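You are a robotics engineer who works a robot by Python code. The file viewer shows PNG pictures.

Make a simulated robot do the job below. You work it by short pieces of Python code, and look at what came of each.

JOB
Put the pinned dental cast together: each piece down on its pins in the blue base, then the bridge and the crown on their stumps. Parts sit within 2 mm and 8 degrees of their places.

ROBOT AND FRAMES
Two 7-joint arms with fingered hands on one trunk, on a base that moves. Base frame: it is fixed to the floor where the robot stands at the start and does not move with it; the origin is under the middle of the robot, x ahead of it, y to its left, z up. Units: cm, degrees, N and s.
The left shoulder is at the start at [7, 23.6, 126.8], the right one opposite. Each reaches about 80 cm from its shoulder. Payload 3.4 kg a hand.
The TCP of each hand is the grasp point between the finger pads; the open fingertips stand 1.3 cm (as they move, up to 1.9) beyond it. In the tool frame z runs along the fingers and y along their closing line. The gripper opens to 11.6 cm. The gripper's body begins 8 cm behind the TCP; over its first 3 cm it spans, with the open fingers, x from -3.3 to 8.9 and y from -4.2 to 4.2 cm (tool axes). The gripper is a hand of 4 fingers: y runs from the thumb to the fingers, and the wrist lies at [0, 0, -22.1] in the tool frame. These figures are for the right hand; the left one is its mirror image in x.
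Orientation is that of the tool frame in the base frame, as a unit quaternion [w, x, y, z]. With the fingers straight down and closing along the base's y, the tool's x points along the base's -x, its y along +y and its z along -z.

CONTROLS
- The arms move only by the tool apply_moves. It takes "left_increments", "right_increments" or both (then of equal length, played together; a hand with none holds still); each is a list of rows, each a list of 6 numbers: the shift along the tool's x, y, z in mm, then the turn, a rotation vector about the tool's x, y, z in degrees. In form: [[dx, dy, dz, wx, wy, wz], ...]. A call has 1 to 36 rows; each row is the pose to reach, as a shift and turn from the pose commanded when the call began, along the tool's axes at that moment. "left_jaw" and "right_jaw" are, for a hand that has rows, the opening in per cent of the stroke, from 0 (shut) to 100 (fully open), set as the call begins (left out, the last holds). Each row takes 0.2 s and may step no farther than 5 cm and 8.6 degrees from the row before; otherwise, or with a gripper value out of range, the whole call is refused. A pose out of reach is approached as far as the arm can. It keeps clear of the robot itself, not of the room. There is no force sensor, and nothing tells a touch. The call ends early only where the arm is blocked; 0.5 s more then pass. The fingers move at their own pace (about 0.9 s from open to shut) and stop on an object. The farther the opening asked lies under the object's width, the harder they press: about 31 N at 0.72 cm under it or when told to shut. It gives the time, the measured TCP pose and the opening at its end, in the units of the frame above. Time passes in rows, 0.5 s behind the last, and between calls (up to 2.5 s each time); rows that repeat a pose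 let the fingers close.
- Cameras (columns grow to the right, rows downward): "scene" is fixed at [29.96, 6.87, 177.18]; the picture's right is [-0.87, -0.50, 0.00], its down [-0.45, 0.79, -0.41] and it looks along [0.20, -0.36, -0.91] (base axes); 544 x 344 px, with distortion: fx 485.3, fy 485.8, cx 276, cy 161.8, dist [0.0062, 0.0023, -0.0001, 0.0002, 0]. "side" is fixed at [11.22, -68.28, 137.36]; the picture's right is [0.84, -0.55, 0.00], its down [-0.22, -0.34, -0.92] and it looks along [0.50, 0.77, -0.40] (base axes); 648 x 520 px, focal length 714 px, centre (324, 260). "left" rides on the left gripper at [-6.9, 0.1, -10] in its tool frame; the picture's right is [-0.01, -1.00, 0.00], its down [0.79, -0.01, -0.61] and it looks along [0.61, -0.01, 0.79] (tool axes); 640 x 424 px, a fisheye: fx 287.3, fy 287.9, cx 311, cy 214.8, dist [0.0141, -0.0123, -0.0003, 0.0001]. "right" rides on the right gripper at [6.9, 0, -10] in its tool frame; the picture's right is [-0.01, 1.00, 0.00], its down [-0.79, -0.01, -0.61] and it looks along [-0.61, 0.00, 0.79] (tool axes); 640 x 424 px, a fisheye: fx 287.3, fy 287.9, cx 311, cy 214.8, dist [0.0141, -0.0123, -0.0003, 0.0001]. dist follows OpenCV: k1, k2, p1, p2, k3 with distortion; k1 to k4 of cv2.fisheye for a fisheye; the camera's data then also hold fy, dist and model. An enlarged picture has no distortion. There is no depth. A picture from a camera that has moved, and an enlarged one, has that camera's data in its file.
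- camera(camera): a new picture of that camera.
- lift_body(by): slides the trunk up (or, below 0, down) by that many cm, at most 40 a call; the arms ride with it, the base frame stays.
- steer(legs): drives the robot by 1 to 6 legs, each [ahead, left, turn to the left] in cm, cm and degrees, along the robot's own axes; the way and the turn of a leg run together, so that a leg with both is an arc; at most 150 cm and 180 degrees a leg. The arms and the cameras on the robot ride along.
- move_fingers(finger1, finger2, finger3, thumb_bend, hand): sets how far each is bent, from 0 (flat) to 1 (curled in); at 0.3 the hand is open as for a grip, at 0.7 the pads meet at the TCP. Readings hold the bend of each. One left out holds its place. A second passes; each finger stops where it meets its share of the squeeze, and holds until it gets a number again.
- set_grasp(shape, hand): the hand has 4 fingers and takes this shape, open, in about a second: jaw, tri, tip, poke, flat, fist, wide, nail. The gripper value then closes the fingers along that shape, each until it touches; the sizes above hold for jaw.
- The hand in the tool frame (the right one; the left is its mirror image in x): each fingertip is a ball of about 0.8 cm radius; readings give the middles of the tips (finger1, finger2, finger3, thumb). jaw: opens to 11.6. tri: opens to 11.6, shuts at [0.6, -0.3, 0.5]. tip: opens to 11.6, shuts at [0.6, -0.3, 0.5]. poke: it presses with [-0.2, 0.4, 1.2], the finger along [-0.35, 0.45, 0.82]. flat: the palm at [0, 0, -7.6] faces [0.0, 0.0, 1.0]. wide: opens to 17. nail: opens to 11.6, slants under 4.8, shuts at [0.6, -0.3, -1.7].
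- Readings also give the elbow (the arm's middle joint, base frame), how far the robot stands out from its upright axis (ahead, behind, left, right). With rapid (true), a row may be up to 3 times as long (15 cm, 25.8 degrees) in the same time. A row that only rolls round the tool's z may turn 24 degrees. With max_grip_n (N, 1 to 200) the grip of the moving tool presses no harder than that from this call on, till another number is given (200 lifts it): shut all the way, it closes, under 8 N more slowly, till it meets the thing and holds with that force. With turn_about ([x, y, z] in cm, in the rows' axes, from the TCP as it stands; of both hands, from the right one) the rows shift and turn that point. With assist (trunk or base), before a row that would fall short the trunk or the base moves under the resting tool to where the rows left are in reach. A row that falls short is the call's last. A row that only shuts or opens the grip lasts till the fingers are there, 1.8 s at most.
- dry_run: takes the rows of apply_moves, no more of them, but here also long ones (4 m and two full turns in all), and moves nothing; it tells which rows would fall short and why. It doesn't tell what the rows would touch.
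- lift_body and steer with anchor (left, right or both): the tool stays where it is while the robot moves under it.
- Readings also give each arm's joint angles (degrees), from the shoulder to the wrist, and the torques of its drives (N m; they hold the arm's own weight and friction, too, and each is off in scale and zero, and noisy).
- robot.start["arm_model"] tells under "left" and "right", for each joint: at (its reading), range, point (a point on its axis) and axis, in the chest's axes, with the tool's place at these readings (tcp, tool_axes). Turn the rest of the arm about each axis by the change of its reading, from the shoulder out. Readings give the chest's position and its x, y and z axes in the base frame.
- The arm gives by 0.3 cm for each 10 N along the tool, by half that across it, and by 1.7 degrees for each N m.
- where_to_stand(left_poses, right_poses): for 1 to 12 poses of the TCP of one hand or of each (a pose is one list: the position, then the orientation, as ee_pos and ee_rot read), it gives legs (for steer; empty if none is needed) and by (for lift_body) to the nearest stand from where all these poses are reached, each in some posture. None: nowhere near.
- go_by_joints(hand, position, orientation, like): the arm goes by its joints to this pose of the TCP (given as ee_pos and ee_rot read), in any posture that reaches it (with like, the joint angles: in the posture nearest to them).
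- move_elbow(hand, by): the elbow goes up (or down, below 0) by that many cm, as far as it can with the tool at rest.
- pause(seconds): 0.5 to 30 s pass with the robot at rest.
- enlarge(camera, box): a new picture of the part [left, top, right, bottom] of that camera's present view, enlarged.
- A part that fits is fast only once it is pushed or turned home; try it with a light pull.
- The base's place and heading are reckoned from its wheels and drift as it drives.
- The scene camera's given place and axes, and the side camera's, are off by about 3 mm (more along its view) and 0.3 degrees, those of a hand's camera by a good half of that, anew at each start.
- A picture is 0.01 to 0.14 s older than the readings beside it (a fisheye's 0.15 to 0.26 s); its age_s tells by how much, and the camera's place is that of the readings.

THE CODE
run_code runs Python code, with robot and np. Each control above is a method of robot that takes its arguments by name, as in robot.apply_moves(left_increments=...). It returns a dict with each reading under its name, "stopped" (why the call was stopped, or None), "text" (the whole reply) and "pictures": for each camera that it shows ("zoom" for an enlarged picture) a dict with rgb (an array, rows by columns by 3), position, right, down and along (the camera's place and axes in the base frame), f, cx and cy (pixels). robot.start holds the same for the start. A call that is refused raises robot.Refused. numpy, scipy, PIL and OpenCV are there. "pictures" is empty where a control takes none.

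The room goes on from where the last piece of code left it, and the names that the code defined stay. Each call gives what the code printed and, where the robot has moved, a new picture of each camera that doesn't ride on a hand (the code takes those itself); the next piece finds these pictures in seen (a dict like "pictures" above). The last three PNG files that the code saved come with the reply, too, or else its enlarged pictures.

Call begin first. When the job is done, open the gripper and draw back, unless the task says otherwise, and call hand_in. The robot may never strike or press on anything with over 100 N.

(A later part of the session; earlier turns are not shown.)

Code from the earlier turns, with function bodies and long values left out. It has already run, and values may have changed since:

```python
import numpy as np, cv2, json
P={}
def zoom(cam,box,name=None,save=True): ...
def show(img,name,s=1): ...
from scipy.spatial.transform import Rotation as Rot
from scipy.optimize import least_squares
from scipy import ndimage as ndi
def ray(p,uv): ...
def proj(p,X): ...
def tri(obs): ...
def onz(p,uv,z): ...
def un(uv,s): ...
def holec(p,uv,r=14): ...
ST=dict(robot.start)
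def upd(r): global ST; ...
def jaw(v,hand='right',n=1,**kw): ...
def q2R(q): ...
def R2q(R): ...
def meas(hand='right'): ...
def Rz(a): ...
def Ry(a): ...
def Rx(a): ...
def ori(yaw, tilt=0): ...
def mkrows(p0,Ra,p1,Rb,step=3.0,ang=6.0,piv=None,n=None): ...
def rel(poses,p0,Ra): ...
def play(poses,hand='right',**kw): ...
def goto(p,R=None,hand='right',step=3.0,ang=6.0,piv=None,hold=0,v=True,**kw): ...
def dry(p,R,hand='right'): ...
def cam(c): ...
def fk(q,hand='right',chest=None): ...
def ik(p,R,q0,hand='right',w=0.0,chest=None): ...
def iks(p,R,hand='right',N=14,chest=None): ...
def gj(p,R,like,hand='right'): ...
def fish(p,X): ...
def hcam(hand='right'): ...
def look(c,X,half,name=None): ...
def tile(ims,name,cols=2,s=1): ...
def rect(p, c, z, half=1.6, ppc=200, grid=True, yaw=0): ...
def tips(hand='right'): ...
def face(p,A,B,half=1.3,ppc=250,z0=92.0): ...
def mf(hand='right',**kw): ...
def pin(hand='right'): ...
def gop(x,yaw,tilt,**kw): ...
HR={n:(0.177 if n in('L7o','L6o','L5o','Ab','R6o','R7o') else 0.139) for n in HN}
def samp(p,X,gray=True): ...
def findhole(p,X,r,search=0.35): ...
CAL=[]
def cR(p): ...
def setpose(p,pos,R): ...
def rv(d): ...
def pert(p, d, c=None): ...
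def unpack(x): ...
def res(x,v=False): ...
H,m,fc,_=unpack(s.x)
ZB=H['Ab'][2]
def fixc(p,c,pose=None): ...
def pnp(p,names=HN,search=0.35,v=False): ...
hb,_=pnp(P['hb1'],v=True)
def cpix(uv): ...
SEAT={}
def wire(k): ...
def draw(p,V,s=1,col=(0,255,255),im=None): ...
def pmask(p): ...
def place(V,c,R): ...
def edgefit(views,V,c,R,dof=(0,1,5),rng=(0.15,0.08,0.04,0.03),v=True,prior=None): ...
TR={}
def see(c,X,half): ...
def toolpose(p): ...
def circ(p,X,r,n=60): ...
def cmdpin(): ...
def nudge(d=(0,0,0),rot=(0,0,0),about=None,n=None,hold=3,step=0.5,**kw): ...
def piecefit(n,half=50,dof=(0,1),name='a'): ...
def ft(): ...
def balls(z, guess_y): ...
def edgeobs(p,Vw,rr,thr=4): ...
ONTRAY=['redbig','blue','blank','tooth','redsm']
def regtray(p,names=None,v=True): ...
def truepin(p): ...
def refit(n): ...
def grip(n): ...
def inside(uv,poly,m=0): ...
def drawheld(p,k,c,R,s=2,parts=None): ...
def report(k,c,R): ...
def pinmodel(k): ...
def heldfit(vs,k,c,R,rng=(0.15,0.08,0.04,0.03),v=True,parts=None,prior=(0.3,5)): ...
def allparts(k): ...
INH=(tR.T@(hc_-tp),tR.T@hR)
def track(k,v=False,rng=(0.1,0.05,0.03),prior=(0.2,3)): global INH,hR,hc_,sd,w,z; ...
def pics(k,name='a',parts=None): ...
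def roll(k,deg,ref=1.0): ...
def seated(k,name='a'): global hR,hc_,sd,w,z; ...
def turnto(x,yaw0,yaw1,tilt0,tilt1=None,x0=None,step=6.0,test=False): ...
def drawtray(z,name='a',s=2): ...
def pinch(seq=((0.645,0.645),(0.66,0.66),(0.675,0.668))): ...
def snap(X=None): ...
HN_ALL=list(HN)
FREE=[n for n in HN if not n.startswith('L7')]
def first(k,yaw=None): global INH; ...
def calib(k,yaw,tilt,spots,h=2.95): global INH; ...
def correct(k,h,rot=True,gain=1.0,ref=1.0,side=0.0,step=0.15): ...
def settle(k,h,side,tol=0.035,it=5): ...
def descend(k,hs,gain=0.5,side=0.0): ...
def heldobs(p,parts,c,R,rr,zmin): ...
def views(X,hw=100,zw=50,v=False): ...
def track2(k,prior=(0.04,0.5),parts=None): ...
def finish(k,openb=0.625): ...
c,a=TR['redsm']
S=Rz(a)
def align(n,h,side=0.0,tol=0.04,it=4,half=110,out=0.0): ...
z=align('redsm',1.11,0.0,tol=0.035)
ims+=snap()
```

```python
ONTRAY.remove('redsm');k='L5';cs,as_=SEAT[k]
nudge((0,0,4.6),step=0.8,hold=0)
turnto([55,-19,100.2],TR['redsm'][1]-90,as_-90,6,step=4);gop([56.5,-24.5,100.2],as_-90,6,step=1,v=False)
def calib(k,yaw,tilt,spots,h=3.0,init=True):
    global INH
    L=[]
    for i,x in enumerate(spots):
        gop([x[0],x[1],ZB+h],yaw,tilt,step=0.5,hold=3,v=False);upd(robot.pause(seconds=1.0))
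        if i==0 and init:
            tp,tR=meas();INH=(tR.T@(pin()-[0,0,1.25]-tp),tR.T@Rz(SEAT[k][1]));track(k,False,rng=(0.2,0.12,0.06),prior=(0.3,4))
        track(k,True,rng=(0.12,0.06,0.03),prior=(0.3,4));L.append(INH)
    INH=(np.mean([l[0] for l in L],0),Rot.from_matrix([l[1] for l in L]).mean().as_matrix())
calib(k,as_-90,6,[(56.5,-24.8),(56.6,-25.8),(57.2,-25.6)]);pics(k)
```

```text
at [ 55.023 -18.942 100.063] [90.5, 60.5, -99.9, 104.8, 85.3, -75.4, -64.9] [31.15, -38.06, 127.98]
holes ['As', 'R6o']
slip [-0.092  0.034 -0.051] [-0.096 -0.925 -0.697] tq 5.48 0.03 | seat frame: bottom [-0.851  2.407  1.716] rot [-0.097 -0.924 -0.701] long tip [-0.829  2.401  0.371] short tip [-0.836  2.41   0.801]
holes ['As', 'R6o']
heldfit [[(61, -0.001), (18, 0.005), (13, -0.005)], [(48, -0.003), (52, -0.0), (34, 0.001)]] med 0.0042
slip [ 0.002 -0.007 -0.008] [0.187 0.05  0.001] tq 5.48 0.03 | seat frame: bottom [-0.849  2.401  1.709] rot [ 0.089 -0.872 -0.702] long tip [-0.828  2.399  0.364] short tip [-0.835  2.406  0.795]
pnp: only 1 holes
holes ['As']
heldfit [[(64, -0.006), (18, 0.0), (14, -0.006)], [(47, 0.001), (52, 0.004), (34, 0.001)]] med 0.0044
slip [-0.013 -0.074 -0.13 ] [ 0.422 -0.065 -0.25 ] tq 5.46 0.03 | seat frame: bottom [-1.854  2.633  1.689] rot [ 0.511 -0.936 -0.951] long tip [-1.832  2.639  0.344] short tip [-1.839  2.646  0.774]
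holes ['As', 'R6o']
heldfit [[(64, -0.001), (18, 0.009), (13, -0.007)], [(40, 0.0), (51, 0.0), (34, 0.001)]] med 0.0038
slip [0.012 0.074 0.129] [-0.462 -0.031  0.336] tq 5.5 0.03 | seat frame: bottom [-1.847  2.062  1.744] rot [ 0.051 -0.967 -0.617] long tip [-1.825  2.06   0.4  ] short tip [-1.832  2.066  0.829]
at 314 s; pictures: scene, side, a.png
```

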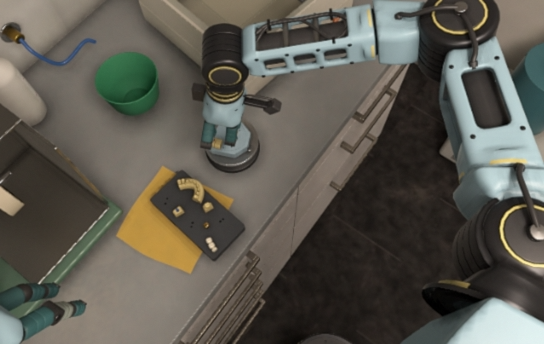

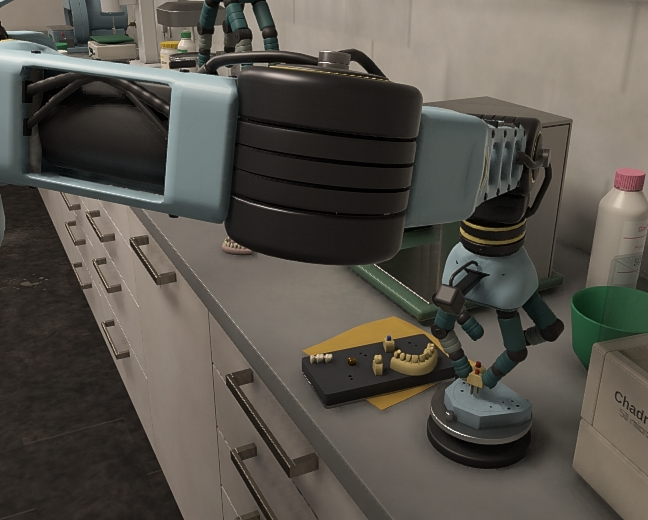

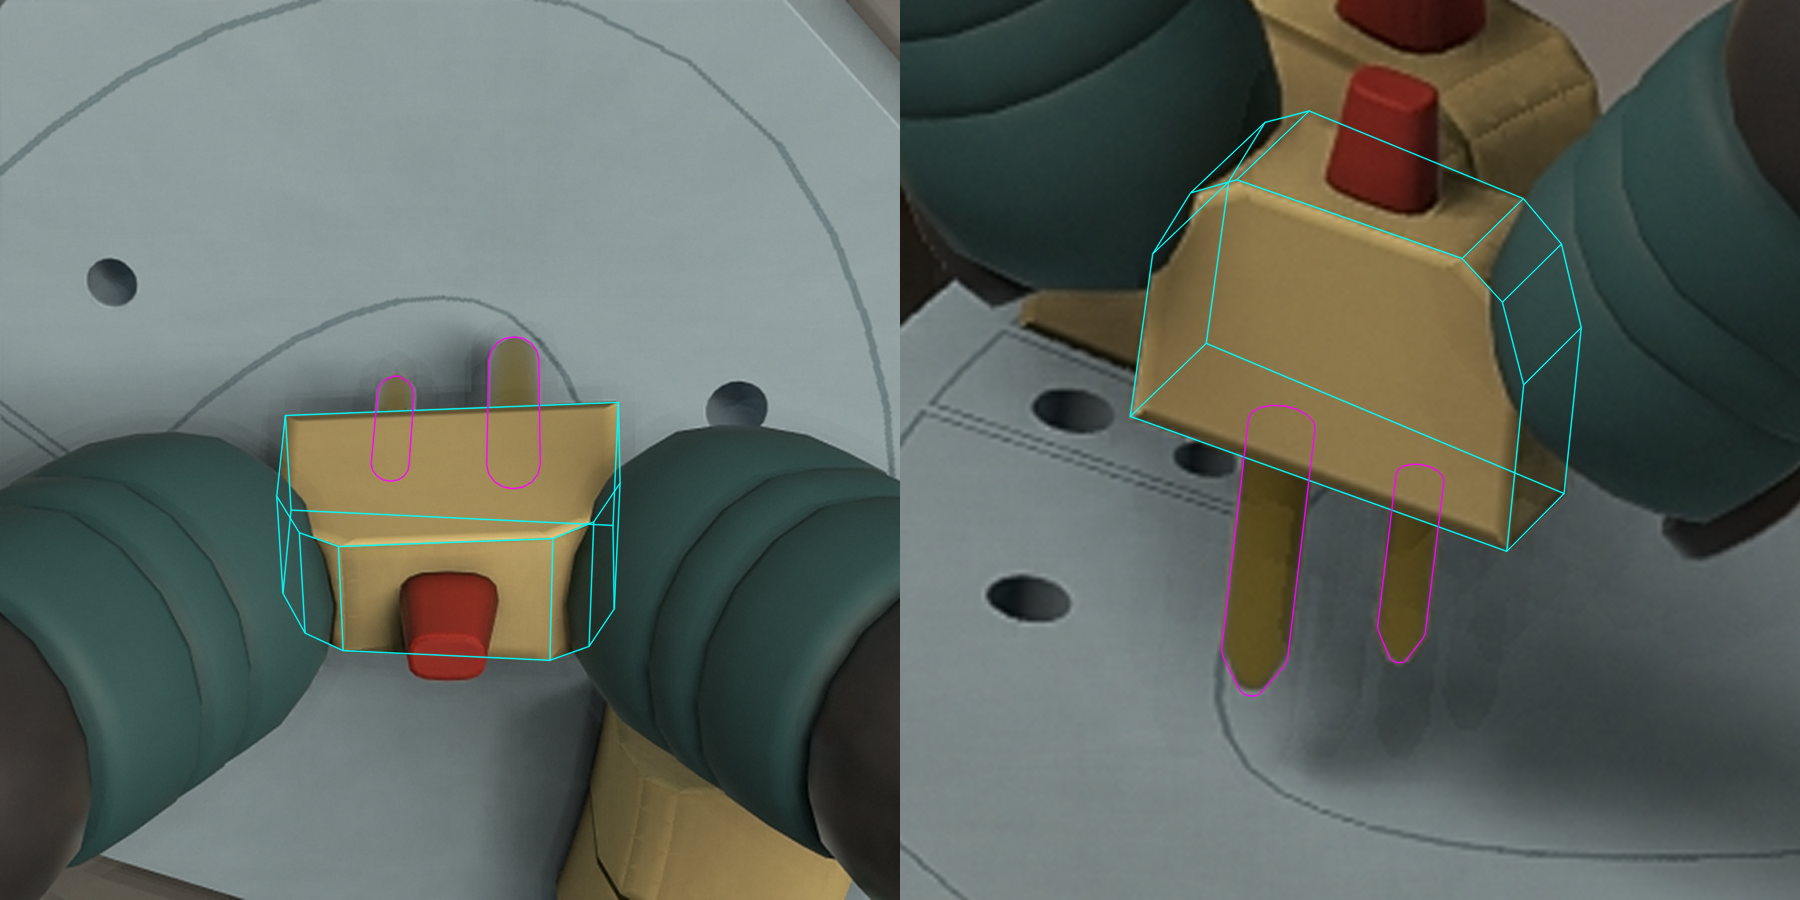

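```python
REG=[pnp(fixc(c_['p'],'right',c_['pose']),HN_ALL)[0] for c_ in CAL]+[hb]
def dens(pts,step=0.12,trim=0.0):
    Q=np.array([cpix(u) for u in pts]);X=[];N=[]
    for a,b in zip(Q[:-1],Q[1:]):
        L=np.linalg.norm(b-a);t=(b-a)/L;n=np.array([t[1],-t[0],0])
        for s_ in np.arange(trim+step/2,L-trim,step): X.append(a+t*s_);N.append(n)
    return np.array(X),np.array(N)
LX,LN=[np.concatenate(a) for a in zip(dens([(195,588),(232,510),(285,425),(335,362),(388,309),(455,261),(535,224),(632,207),(722,217),(812,251),(880,299),(935,353),(985,416),(1022,478),(1045,524)]),
   dens([(412,682),(445,615),(485,555),(520,512),(560,477),(600,454),(642,444),(680,451),(720,475),(760,514),(795,561),(828,621)]))]
EX,EN=[np.concatenate(a) for a in zip(*[dens(e,trim=0.25) for e in [[(47,795),(275,245)],[(275,245),(660,101)],[(660,101),(1030,272)],[(1030,272),(1216,848)],[(1216,848),(1165,1114)],[(1165,1114),(76,1070)],[(76,1070),(47,795)]]])]
def linemeas(p,X,N,rr,kind):
    ss=np.arange(-rr-0.05,rr+0.0501,0.005);G=samp(p,X[:,None]+N[:,None]*ss[None,:,None],False);g=G.mean(2)
    uv=proj(p,X);hh,ww=p['rgb'].shape[:2];ok=(uv[:,0]>12)&(uv[:,0]<ww-12)&(uv[:,1]>12)&(uv[:,1]<hh-12)
    blue=lambda c:((c[...,2]-c[...,0])/(c.sum(-1)+10)>0.008)&((c[...,1]-c[...,0])/(c.sum(-1)+10)<0.075)
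    if kind=='line':
        g=ndi.gaussian_filter1d(g,2,axis=1);r=((g[:,:-16]+g[:,16:])/2-g[:,8:-8])/(g[:,:-16]+g[:,16:]+1)*2;o=8
        ok&=blue(G[:,0])&blue(G[:,-1]);thr=0.03
    else:
        Gs=ndi.gaussian_filter1d(G,2,axis=1);r=np.linalg.norm(Gs[:,6:]-Gs[:,:-6],axis=2)/(g.max(1,keepdims=True)+1);o=3;thr=0.08
        ok&=blue(G[:,-1])&((G[:,0,1]-G[:,0,0])/(G[:,0].sum(1)+10)<0.075)&((G[:,0,0]-G[:,0,2])/(G[:,0].sum(1)+10)<0.11)
    i=np.argmax(r,1).clip(1,r.shape[1]-2);ar=np.arange(len(i));a,b,c=r[ar,i-1],r[ar,i],r[ar,i+1]
    sub=np.clip((a-c)/(2*(a-2*b+c)-1e-9),-1,1);off=ss[i+o]+sub*0.005;ok&=(b>thr)&(np.abs(off)<rr)
    return off,ok
print(np.mean(((EX-[58.5,-25.5,ZB])*EN).sum(1)))
if np.mean(((EX-[58.5,-25.5,ZB])*EN).sum(1))>0: EN=-EN   # normals point inward
for X,N,kind in((LX,LN,'line'),(EX,EN,'edge')):
    M=[]
    for p in REG:
        off,ok=linemeas(p,X,N,0.07,kind);M.append(np.where(ok,off,np.nan))
    M=np.array(M);med=np.nan_to_num(np.nanmedian(M,0));print(kind,len(X),'seen',np.isfinite(M).mean().round(2),'spread',np.nanmedian(np.abs(M-med),1).round(4),'bias',np.nanmedian(M-med,1).round(4));X+=N*med[:,None]
def regbase(p,names=None,v=False):
    names=FREE if names is None else names;p0=p;c=np.array([58.5,-25.5,ZB]);d=np.zeros(6)
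    for rr in(0.25,0.08,0.04):
        det={}
        for n in names:
            uv=proj(p,H[n])
            if uv.min()>8 and uv.max()<p['rgb'].shape[0]-8:
                u,ok,_=findhole(p,H[n],HR[n],rr+0.05)
                if ok: det[n]=u
        O=[]
        for X,N,kind,sg in((LX,LN,'line',0.012),(EX,EN,'edge',0.025)):
            off,ok=linemeas(p,X,N,rr,kind);O.append((X[ok],N[ok],proj(p,X[ok]+N[ok]*off[ok,None]),max(sg,rr/4)))
        def f(d):
            q=pert(p0,d,c);out=[d/[.15,.15,.15,.2,.2,.2]]
            for X,N,U,sg in O:
                D=q['along']+np.outer((U[:,0]-q['cx'])/q['f'],q['right'])+np.outer((U[:,1]-q['cy'])/q['f'],q['down'])
                Y=q['position']+D*((ZB-q['position'][2])/D[:,2])[:,None];e=((Y-X)*N).sum(1)/sg;out.append(np.sign(e)*np.sqrt(np.log1p(e*e)))
            for n,u in det.items():
                e=(proj(q,H[n])-u)/0.1;out.append(np.sign(e)*np.sqrt(4*np.log1p(e*e/4)))
            return np.concatenate(out)
        d=least_squares(f,d,x_scale=[.1]*3+[.2]*3).x;p=pert(p0,d,c)
    if v: print('regbase holes',len(det),'line',len(O[0][0]),'edge',len(O[1][0]),d)
    return p,det
for c_,r_ in list(zip(CAL,REG))[:5]:
    q,_=regbase(fixc(c_['p'],'right',c_['pose']),[],True);print('   vs holes',truepin(q)-truepin(r_))
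def views(X,hw=100,zw=50,v=False):
    w,det=regbase(see('right',np.array([58.0,-25.5,ZB])*0.8+0.2*X,hw),v=v)
    z=setpose(see('right',X,zw),w['position'],cR(w));return z,see('side',X,54),w
calib(k,as_-90,6,[(57.2,-25.6),(56.6,-25.8),(56.5,-24.8)],init=False)
```

```text
-3.52710898326094
line 104 seen 1.0 spread [0.005 0.007 0.013 0.004 0.011 0.008 0.002 0.002] bias [ 0.005 -0.001 -0.013 -0.004  0.011  0.003  0.001 -0.002]
edge 188 seen 0.92 spread [0.001 0.001 0.001 0.001 0.001 0.001 0.001 0.001] bias [-0.001 -0.     0.     0.     0.     0.001 -0.     0.   ]
regbase holes 0 line 104 edge 172 [-0.045  0.033  0.086  0.02  -0.077  0.   ]
   vs holes [-0.013 -0.002 -0.011]
regbase holes 0 line 104 edge 185 [-0.001 -0.043 -0.016 -0.128 -0.041  0.002]
   vs holes [-0.003  0.012 -0.016]
regbase holes 0 line 104 edge 172 [ 0.002  0.024 -0.028 -0.088  0.036 -0.075]
   vs holes [ 0.005  0.017 -0.022]
regbase holes 0 line 104 edge 185 [ 0.037  0.073 -0.089 -0.104  0.062 -0.027]
   vs holes [ 0.009  0.012 -0.005]
regbase holes 0 line 104 edge 158 [ 0.003 -0.019 -0.034  0.041 -0.222  0.026]
   vs holes [-0.017 -0.003 -0.004]
heldfit [[(64, -0.001), (18, 0.009), (13, -0.009)], [(40, -0.002), (51, 0.001), (34, 0.004)]] med 0.0038
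slip [0.004 0.029 0.052] [-0.296 -0.047  0.193] tq 5.44 0.03 | seat frame: bottom [-1.849  2.069  1.752] rot [-0.158 -1.047 -0.524] long tip [-1.825  2.063  0.408] short tip [-1.833  2.07   0.836]
heldfit [[(65, -0.001), (18, 0.008), (13, -0.005)], [(48, 0.001), (51, 0.004), (34, 0.0)]] med 0.0036
slip [-0.    -0.006 -0.014] [ 0.198 -0.032  0.034] tq 5.51 0.04 | seat frame: bottom [-1.875  2.716  1.668] rot [ 0.103 -1.087 -0.518] long tip [-1.849  2.715  0.325] short tip [-1.857  2.72   0.752]
heldfit [[(60, -0.001), (18, 0.007), (13, -0.007)], [(48, -0.003), (52, 0.0), (34, -0.0)]] med 0.004
slip [0.001 0.004 0.005] [-0.045  0.123 -0.054] tq 5.5 0.03 | seat frame: bottom [-0.896  2.409  1.692] rot [ 0.025 -0.941 -0.564] long tip [-0.874  2.406  0.347] short tip [-0.881  2.412  0.777]
at 320 s; pictures: scene, side, 543_zoom.png, 544_zoom.png, 545_zoom.png
```

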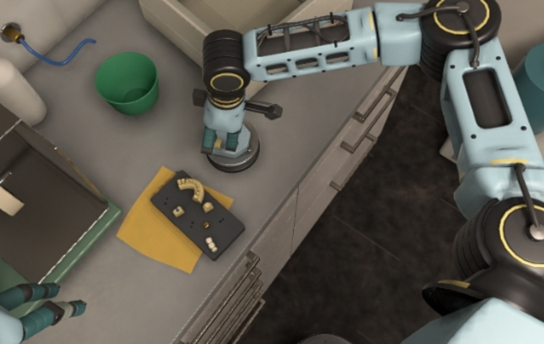

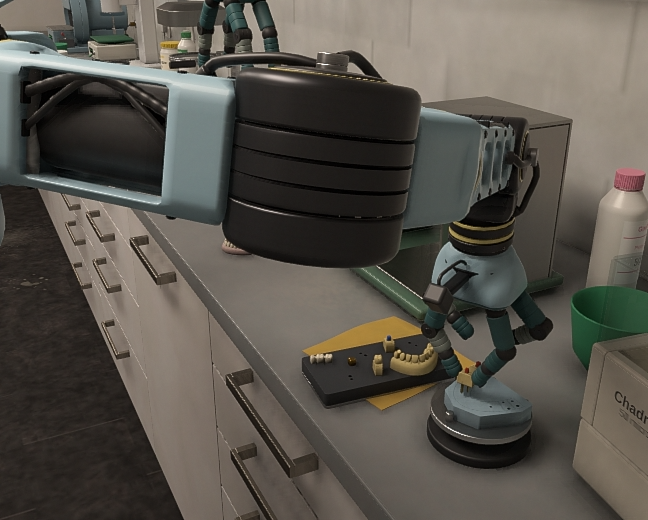

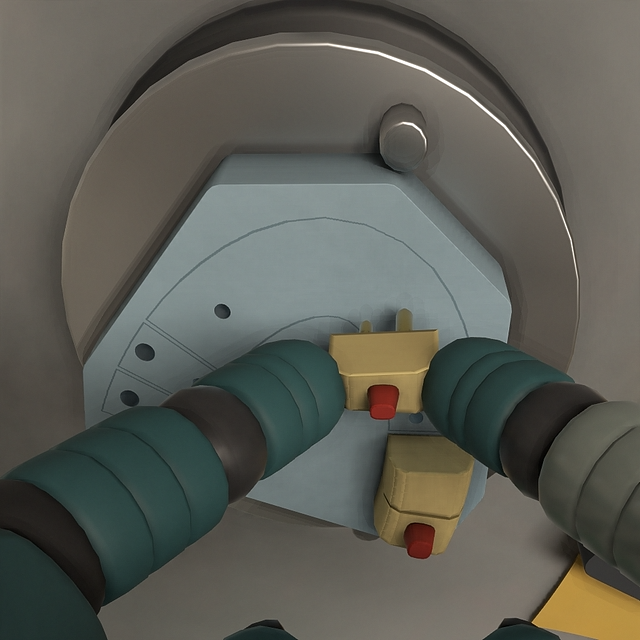

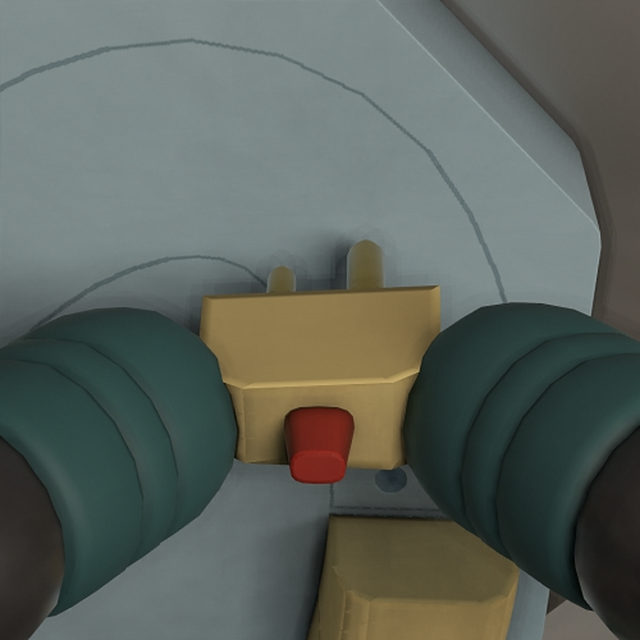

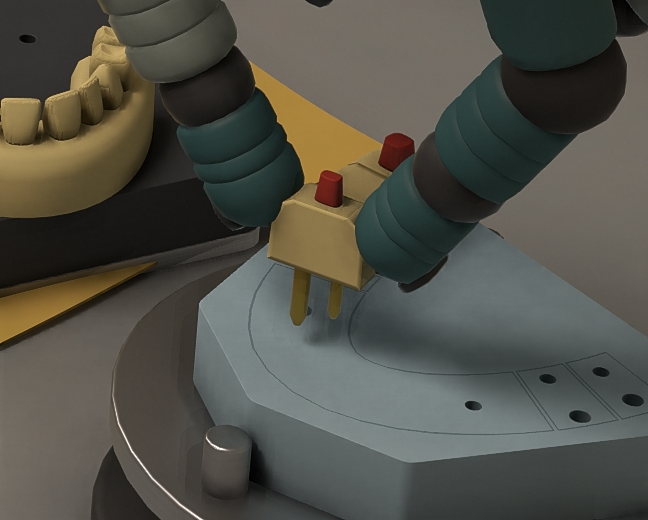

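```python
import inspect
def regbase(p,names=None,v=False):
    names=FREE if names is None else names;p0=p;c=np.array([58.5,-25.5,ZB]);d=np.zeros(6)
    for rr in(0.25,0.08,0.03):
        det={}
        for n in names:
            uv=proj(p,H[n])
            if uv.min()>8 and uv.max()<p['rgb'].shape[0]-8:
                u,ok,_=findhole(p,H[n],HR[n],rr+0.05)
                if ok: det[n]=u
        O=[]
        for X,N,kind,sg in((LX,LN,'line',0.05),(EX,EN,'edge',0.008)):
            off,ok=linemeas(p,X,N,rr,kind);O.append((X[ok],N[ok],proj(p,X[ok]+N[ok]*off[ok,None]),max(sg,rr/4)))
        def f(d):
            q=pert(p0,d,c);out=[d/[.15,.15,.15,.2,.2,.2]]
            for X,N,U,sg in O:
                D=q['along']+np.outer((U[:,0]-q['cx'])/q['f'],q['right'])+np.outer((U[:,1]-q['cy'])/q['f'],q['down'])
                Y=q['position']+D*((ZB-q['position'][2])/D[:,2])[:,None];e=((Y-X)*N).sum(1)/sg;out.append(np.sign(e)*np.sqrt(np.log1p(e*e)))
            for n,u in det.items():
                e=(proj(q,H[n])-u)/0.1;out.append(np.sign(e)*np.sqrt(4*np.log1p(e*e/4)))
            return np.concatenate(out)
        d=least_squares(f,d,x_scale=[.1]*3+[.2]*3).x;p=pert(p0,d,c)
    if v or len(O[1][0])<50: print('regbase holes',len(det),'line',len(O[0][0]),'edge',len(O[1][0]),d)
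    return p,det
print([ (truepin(regbase(fixc(c_['p'],'right',c_['pose']),[])[0])-truepin(r_)).round(3).tolist() for c_,r_ in list(zip(CAL,REG))[:5]])
gop([57.3,-23.5,ZB+3.2],as_-90,6,step=0.6,v=False,hold=3);track2(k)
correct(k,1.8,side=0.15,step=0.3);track2(k)
print(settle(k,1.5,0.03));pics(k)
```

```text
[[-0.002, -0.001, -0.006], [0.003, 0.002, -0.002], [-0.014, 0.004, 0.001], [-0.007, 0.008, -0.004], [-0.004, -0.001, 0.009]]
slip [ 0.   -0.   -0.01] [-0.2 -0.   0. ] tq 5.5 0.03 | seat frame: bottom [0.028 1.236 1.911] rot [-0.203 -1.049 -0.539] long tip [0.053 1.228 0.567] short tip [0.045 1.235 0.995]
slip [ 0.    0.   -0.02] [-0.1 -0.1  0.1] tq 5.52 0.03 | seat frame: bottom [0.028 0.107 1.795] rot [-0.064 -0.129  0.497] long tip [0.031 0.109 0.446] short tip [0.03  0.104 0.884]
slip [-0.    0.   -0.01] [-0.3 -0.1  0. ] tq 5.49 0.03 | seat frame: bottom [-0.003  0.065  1.519] rot [-0.316 -0.088  0.446] long tip [-0.001  0.06   0.169] short tip [-0.002  0.058  0.608]
True
at 327 s; pictures: scene, side, a.png
```

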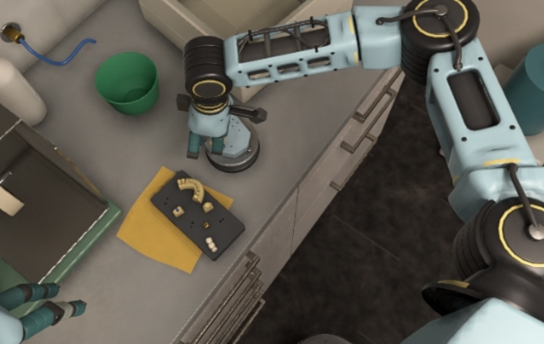

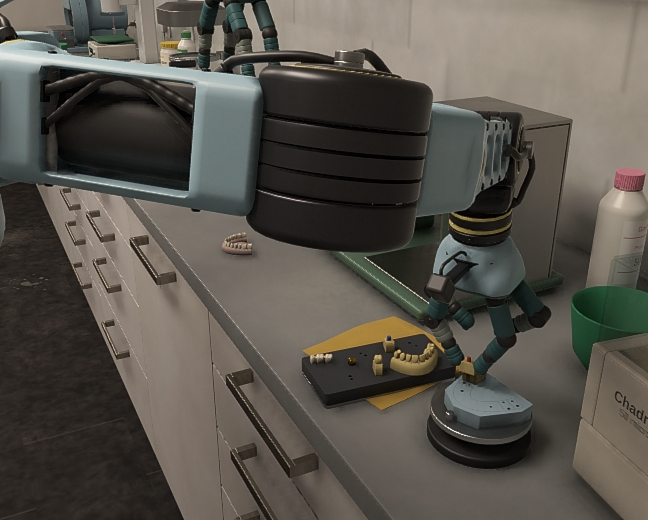

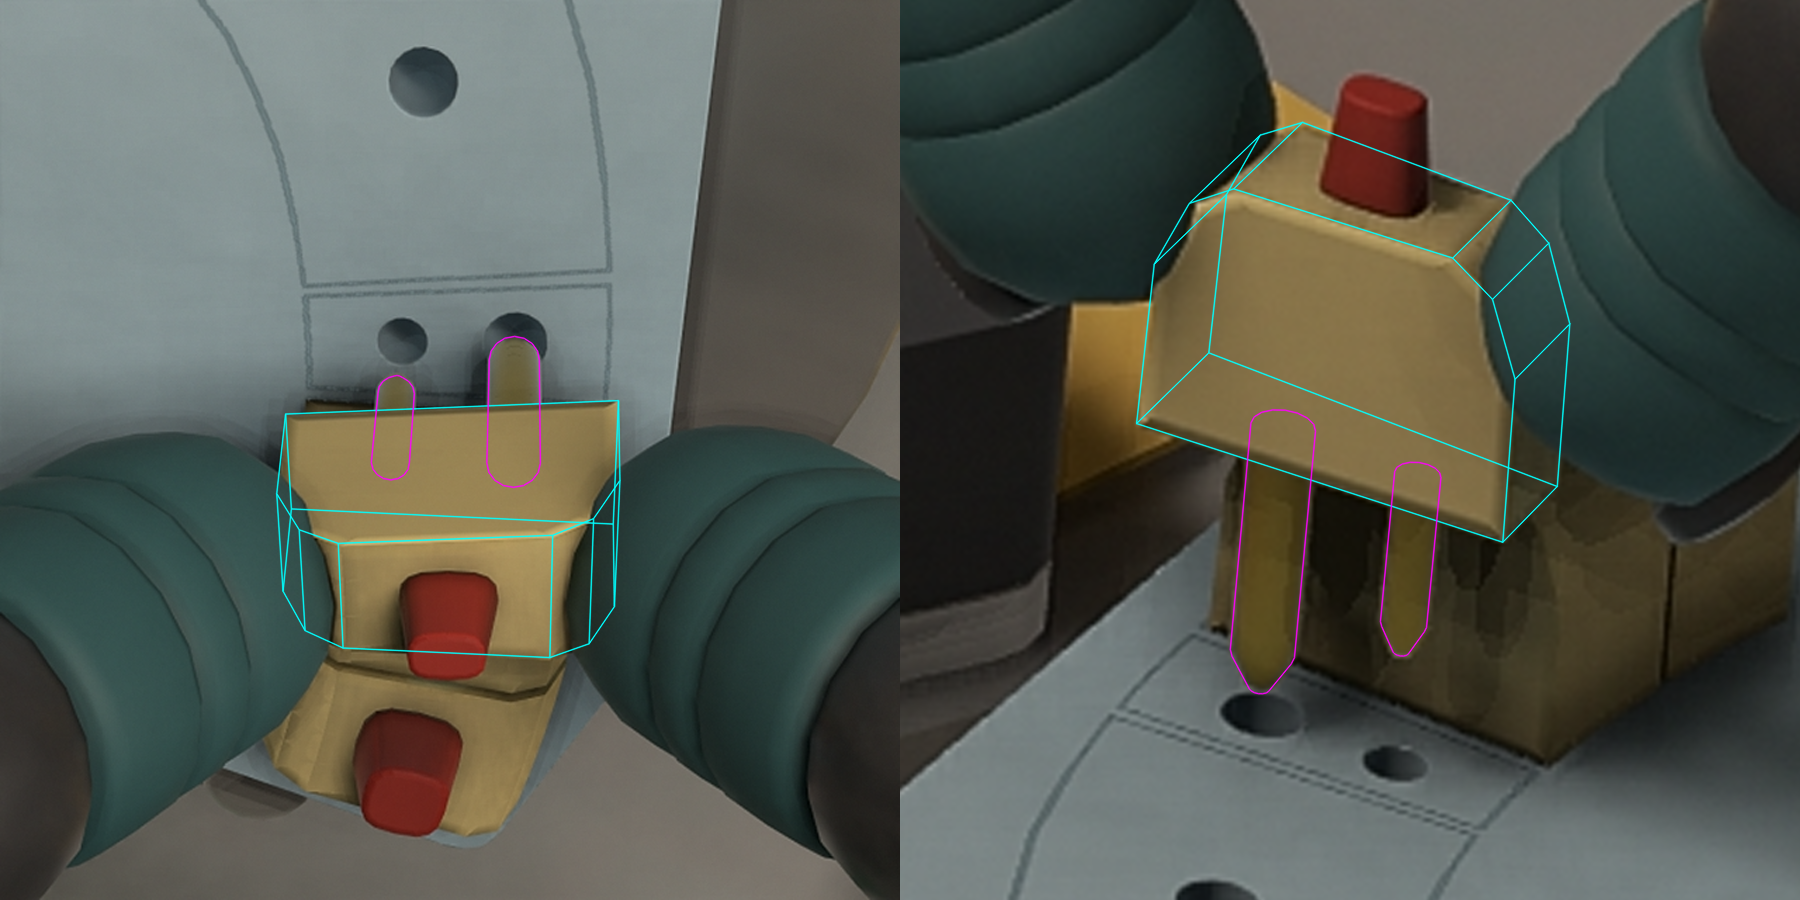

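```python
ok=descend(k,[1.2,0.97,0.72,0.45,0.2],gain=0.5,side=0.015);pics(k)
```

```text
slip [ 0.   -0.01 -0.01] [-0.  -0.1  0. ] tq 5.45 0.01 | seat frame: bottom [-0.05   0.022  1.182] rot [-0.007 -0.06   0.435] long tip [-0.049  0.025 -0.167] short tip [-0.049  0.02   0.272]
slip [-0.   -0.01 -0.03] [0.1 0.1 0.1] tq 5.48 0.0 | seat frame: bottom [-0.001 -0.     0.934] rot [0.116 0.095 0.527] long tip [-0.004  0.005 -0.417] short tip [-0.003 -0.002  0.024]
slip [-0.01  0.01 -0.02] [0.  0.2 0.1] tq 5.46 0.04 | seat frame: bottom [ 0.035 -0.013  0.754] rot [0.077 0.176 0.575] long tip [ 0.031 -0.008 -0.597] short tip [ 0.032 -0.015 -0.155]
slip [-0.   -0.01 -0.03] [-0.   0.   0.2] tq 5.42 0.02 | seat frame: bottom [-0.006  0.017  0.459] rot [-0.01   0.033  0.588] long tip [-0.006  0.02  -0.891] short tip [-0.006  0.013 -0.451]
slip [ 0.01 -0.04 -0.03] [-0.1 -0.   0. ] tq 5.35 -0.02 | seat frame: bottom [-0.021  0.029  0.197] rot [-0.051 -0.031  0.424] long tip [-0.021  0.03  -1.153] short tip [-0.021  0.026 -0.713]
at 337 s; pictures: scene, side, a.png
```

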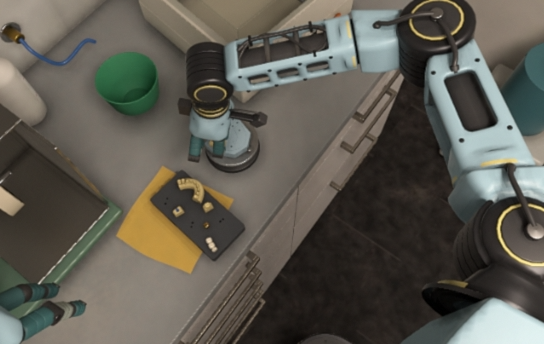

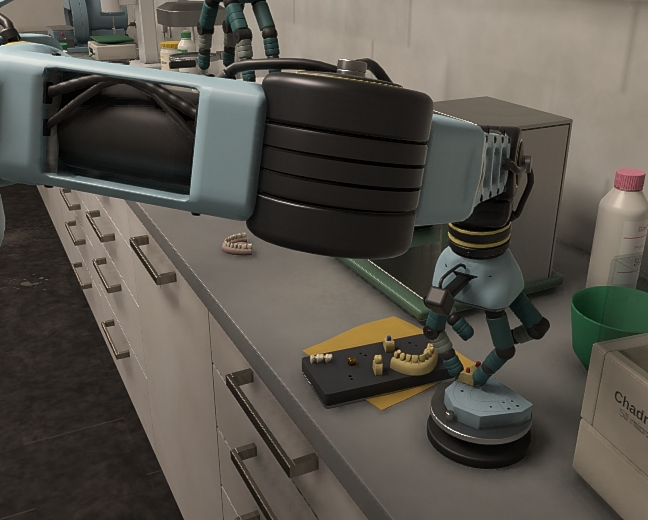

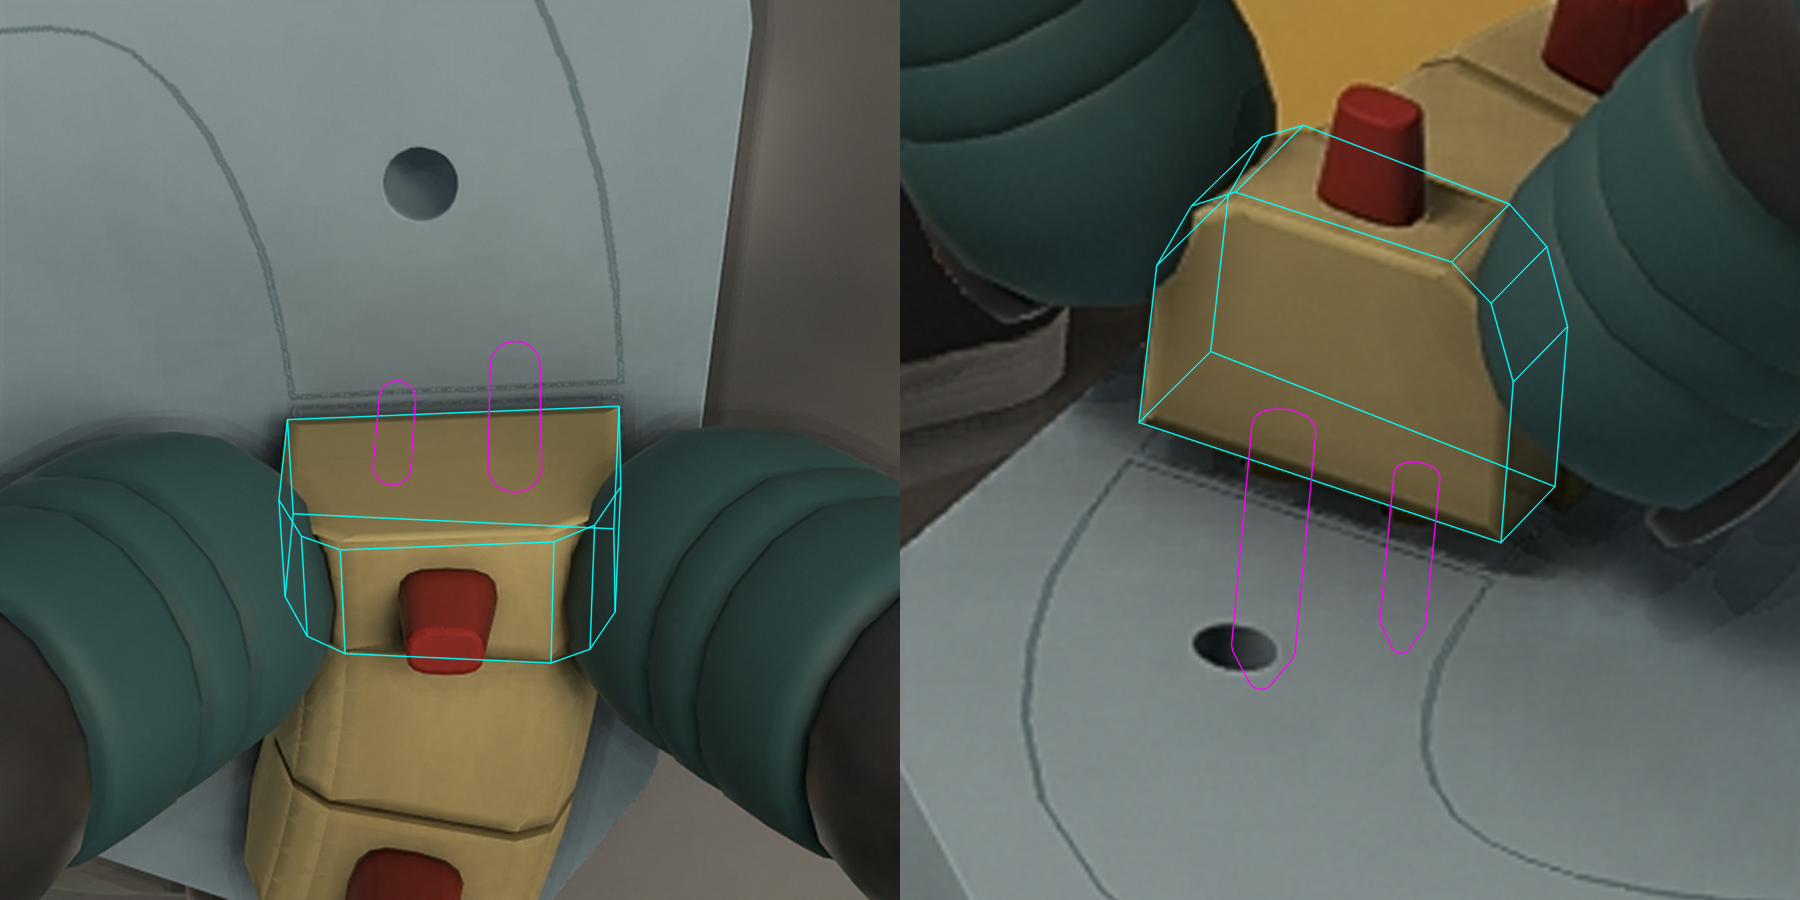

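```python
nudge((0,0,-0.13));track2(k)
def release(k,openb=0.625):
    mf(finger1=openb,thumb_bend=openb);upd(robot.pause(seconds=0.5));ft()
    nudge((0,0,2.4),step=0.3);upd(robot.pause(seconds=0.8))
    for n in list(FREE):
        if n.startswith(k): FREE.remove(n)
    seated(k)
release(k)
```

```text
slip [-0.01 -0.03 -0.04] [-0.1  0.   0. ] tq 5.36 -0.03 | seat frame: bottom [-0.005  0.038  0.047] rot [-0.069  0.042  0.458] long tip [-0.006  0.039 -1.303] short tip [-0.005  0.034 -0.863]
{'finger1': 0.625, 'thumb_bend': 0.625} w 2.51 [[1.94, 1.99, 0.38], [-1.85, 1.91, -1.7], [-1.83, -1.93, -1.62], [2.02, -2.02, 0.53]] [0.62, 0.67, 0.67, 0.62]
tips [1.94, 1.99, 0.38] [2.02, -2.02, 0.53] pin [ 58.407 -23.119  96.611] err [ 0.025 -0.004  0.031] tq [11.04, 0.27, 5.41, -0.09, -0.05, 0.0, -0.04]
heldfit [[(54, 0.0)], [(30, 0.001)]] med 0.0025
seat frame: bottom [-0.028  0.012  0.001] rot [0.295 0.461 0.451] long tip [-0.039  0.021 -1.351] short tip [-0.035  0.014 -0.906]
at 343 s; pictures: scene, side, a.png
```

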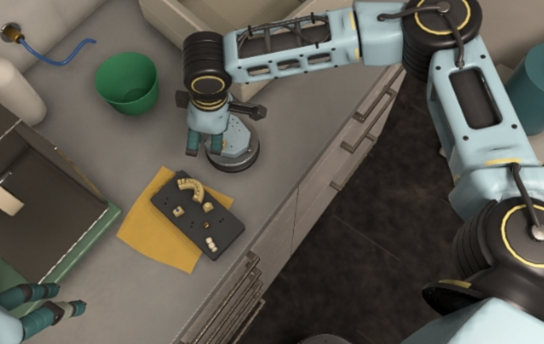

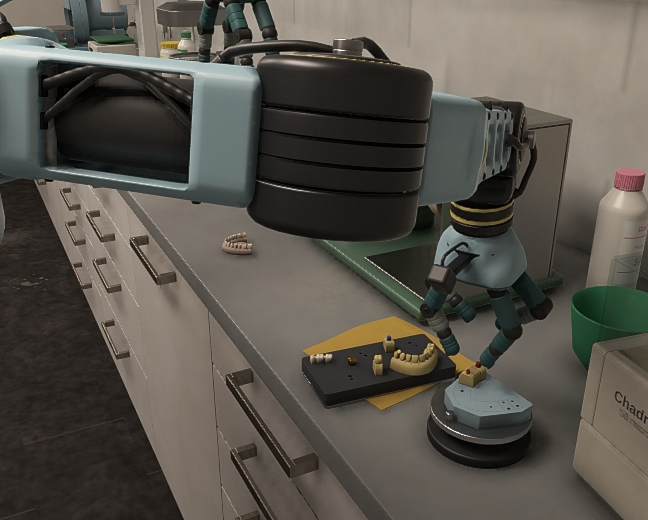

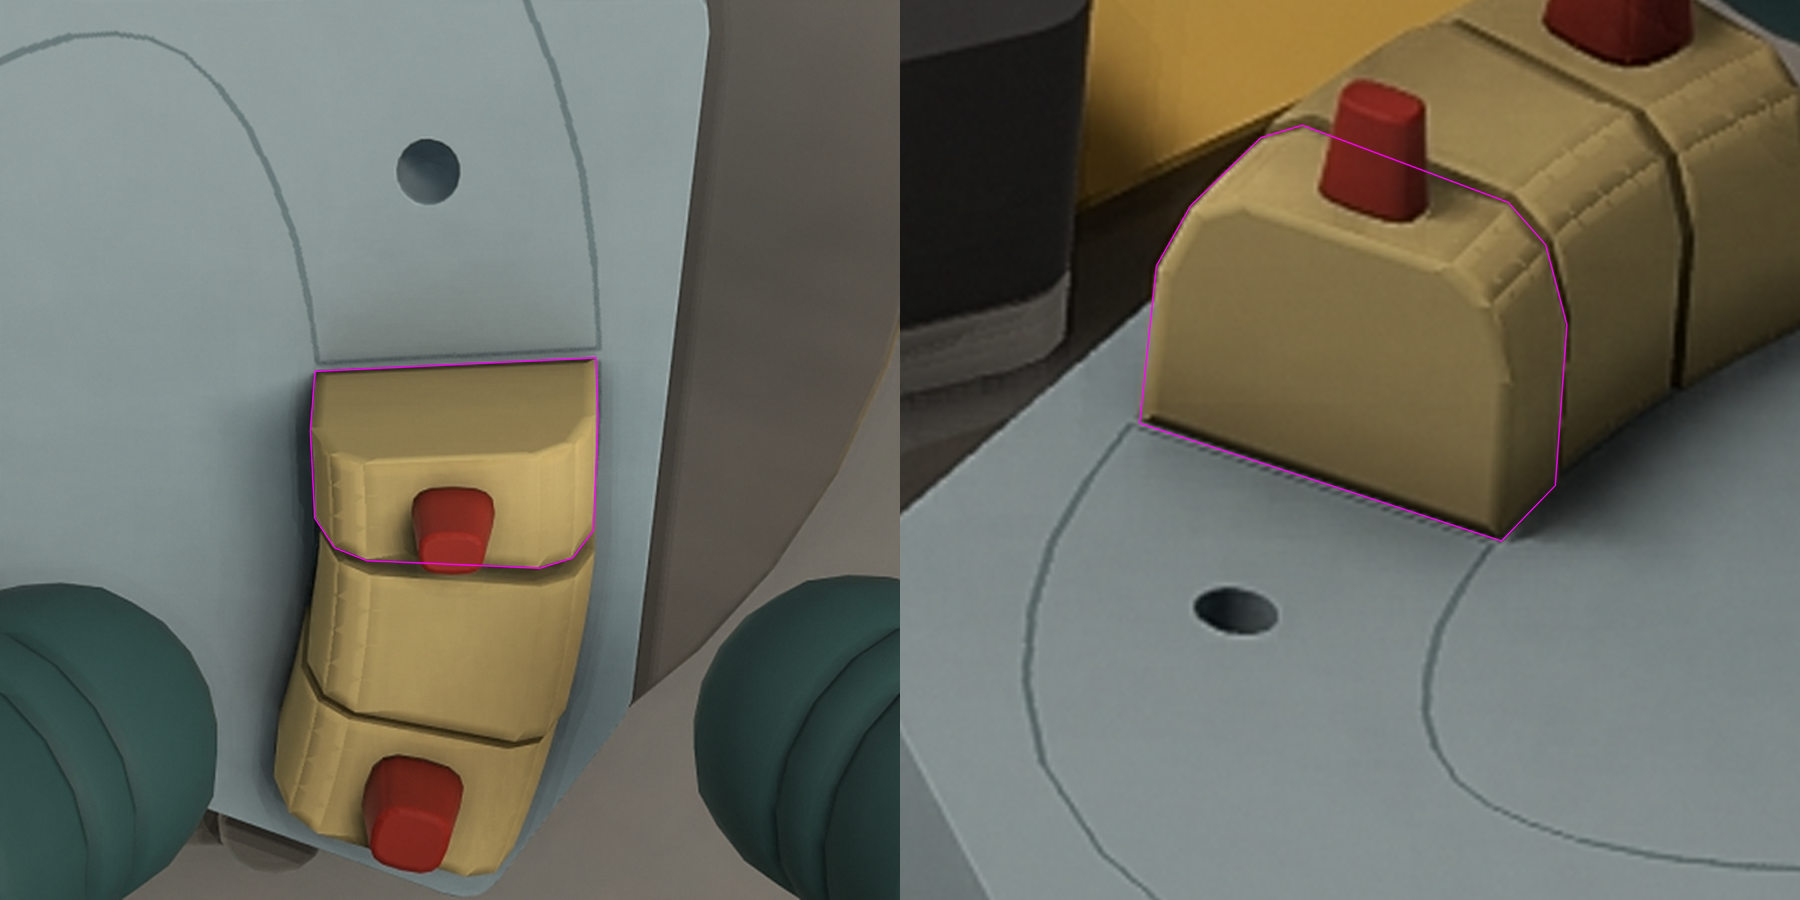

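```python
nudge((0,0,3),step=1,hold=0)
gop([54,-14,101],0,20,v=False)
b1=fixc(zoom('side',[488,200,648,520]),'side');b2=fixc(zoom('scene',[130,0,360,146]),'scene');P['b1']=b1;P['b2']=b2
show(b1,'a',2);show(b2,'b',2.5)
```

```text
at 346 s; pictures: scene, side, a.png, b.png
```

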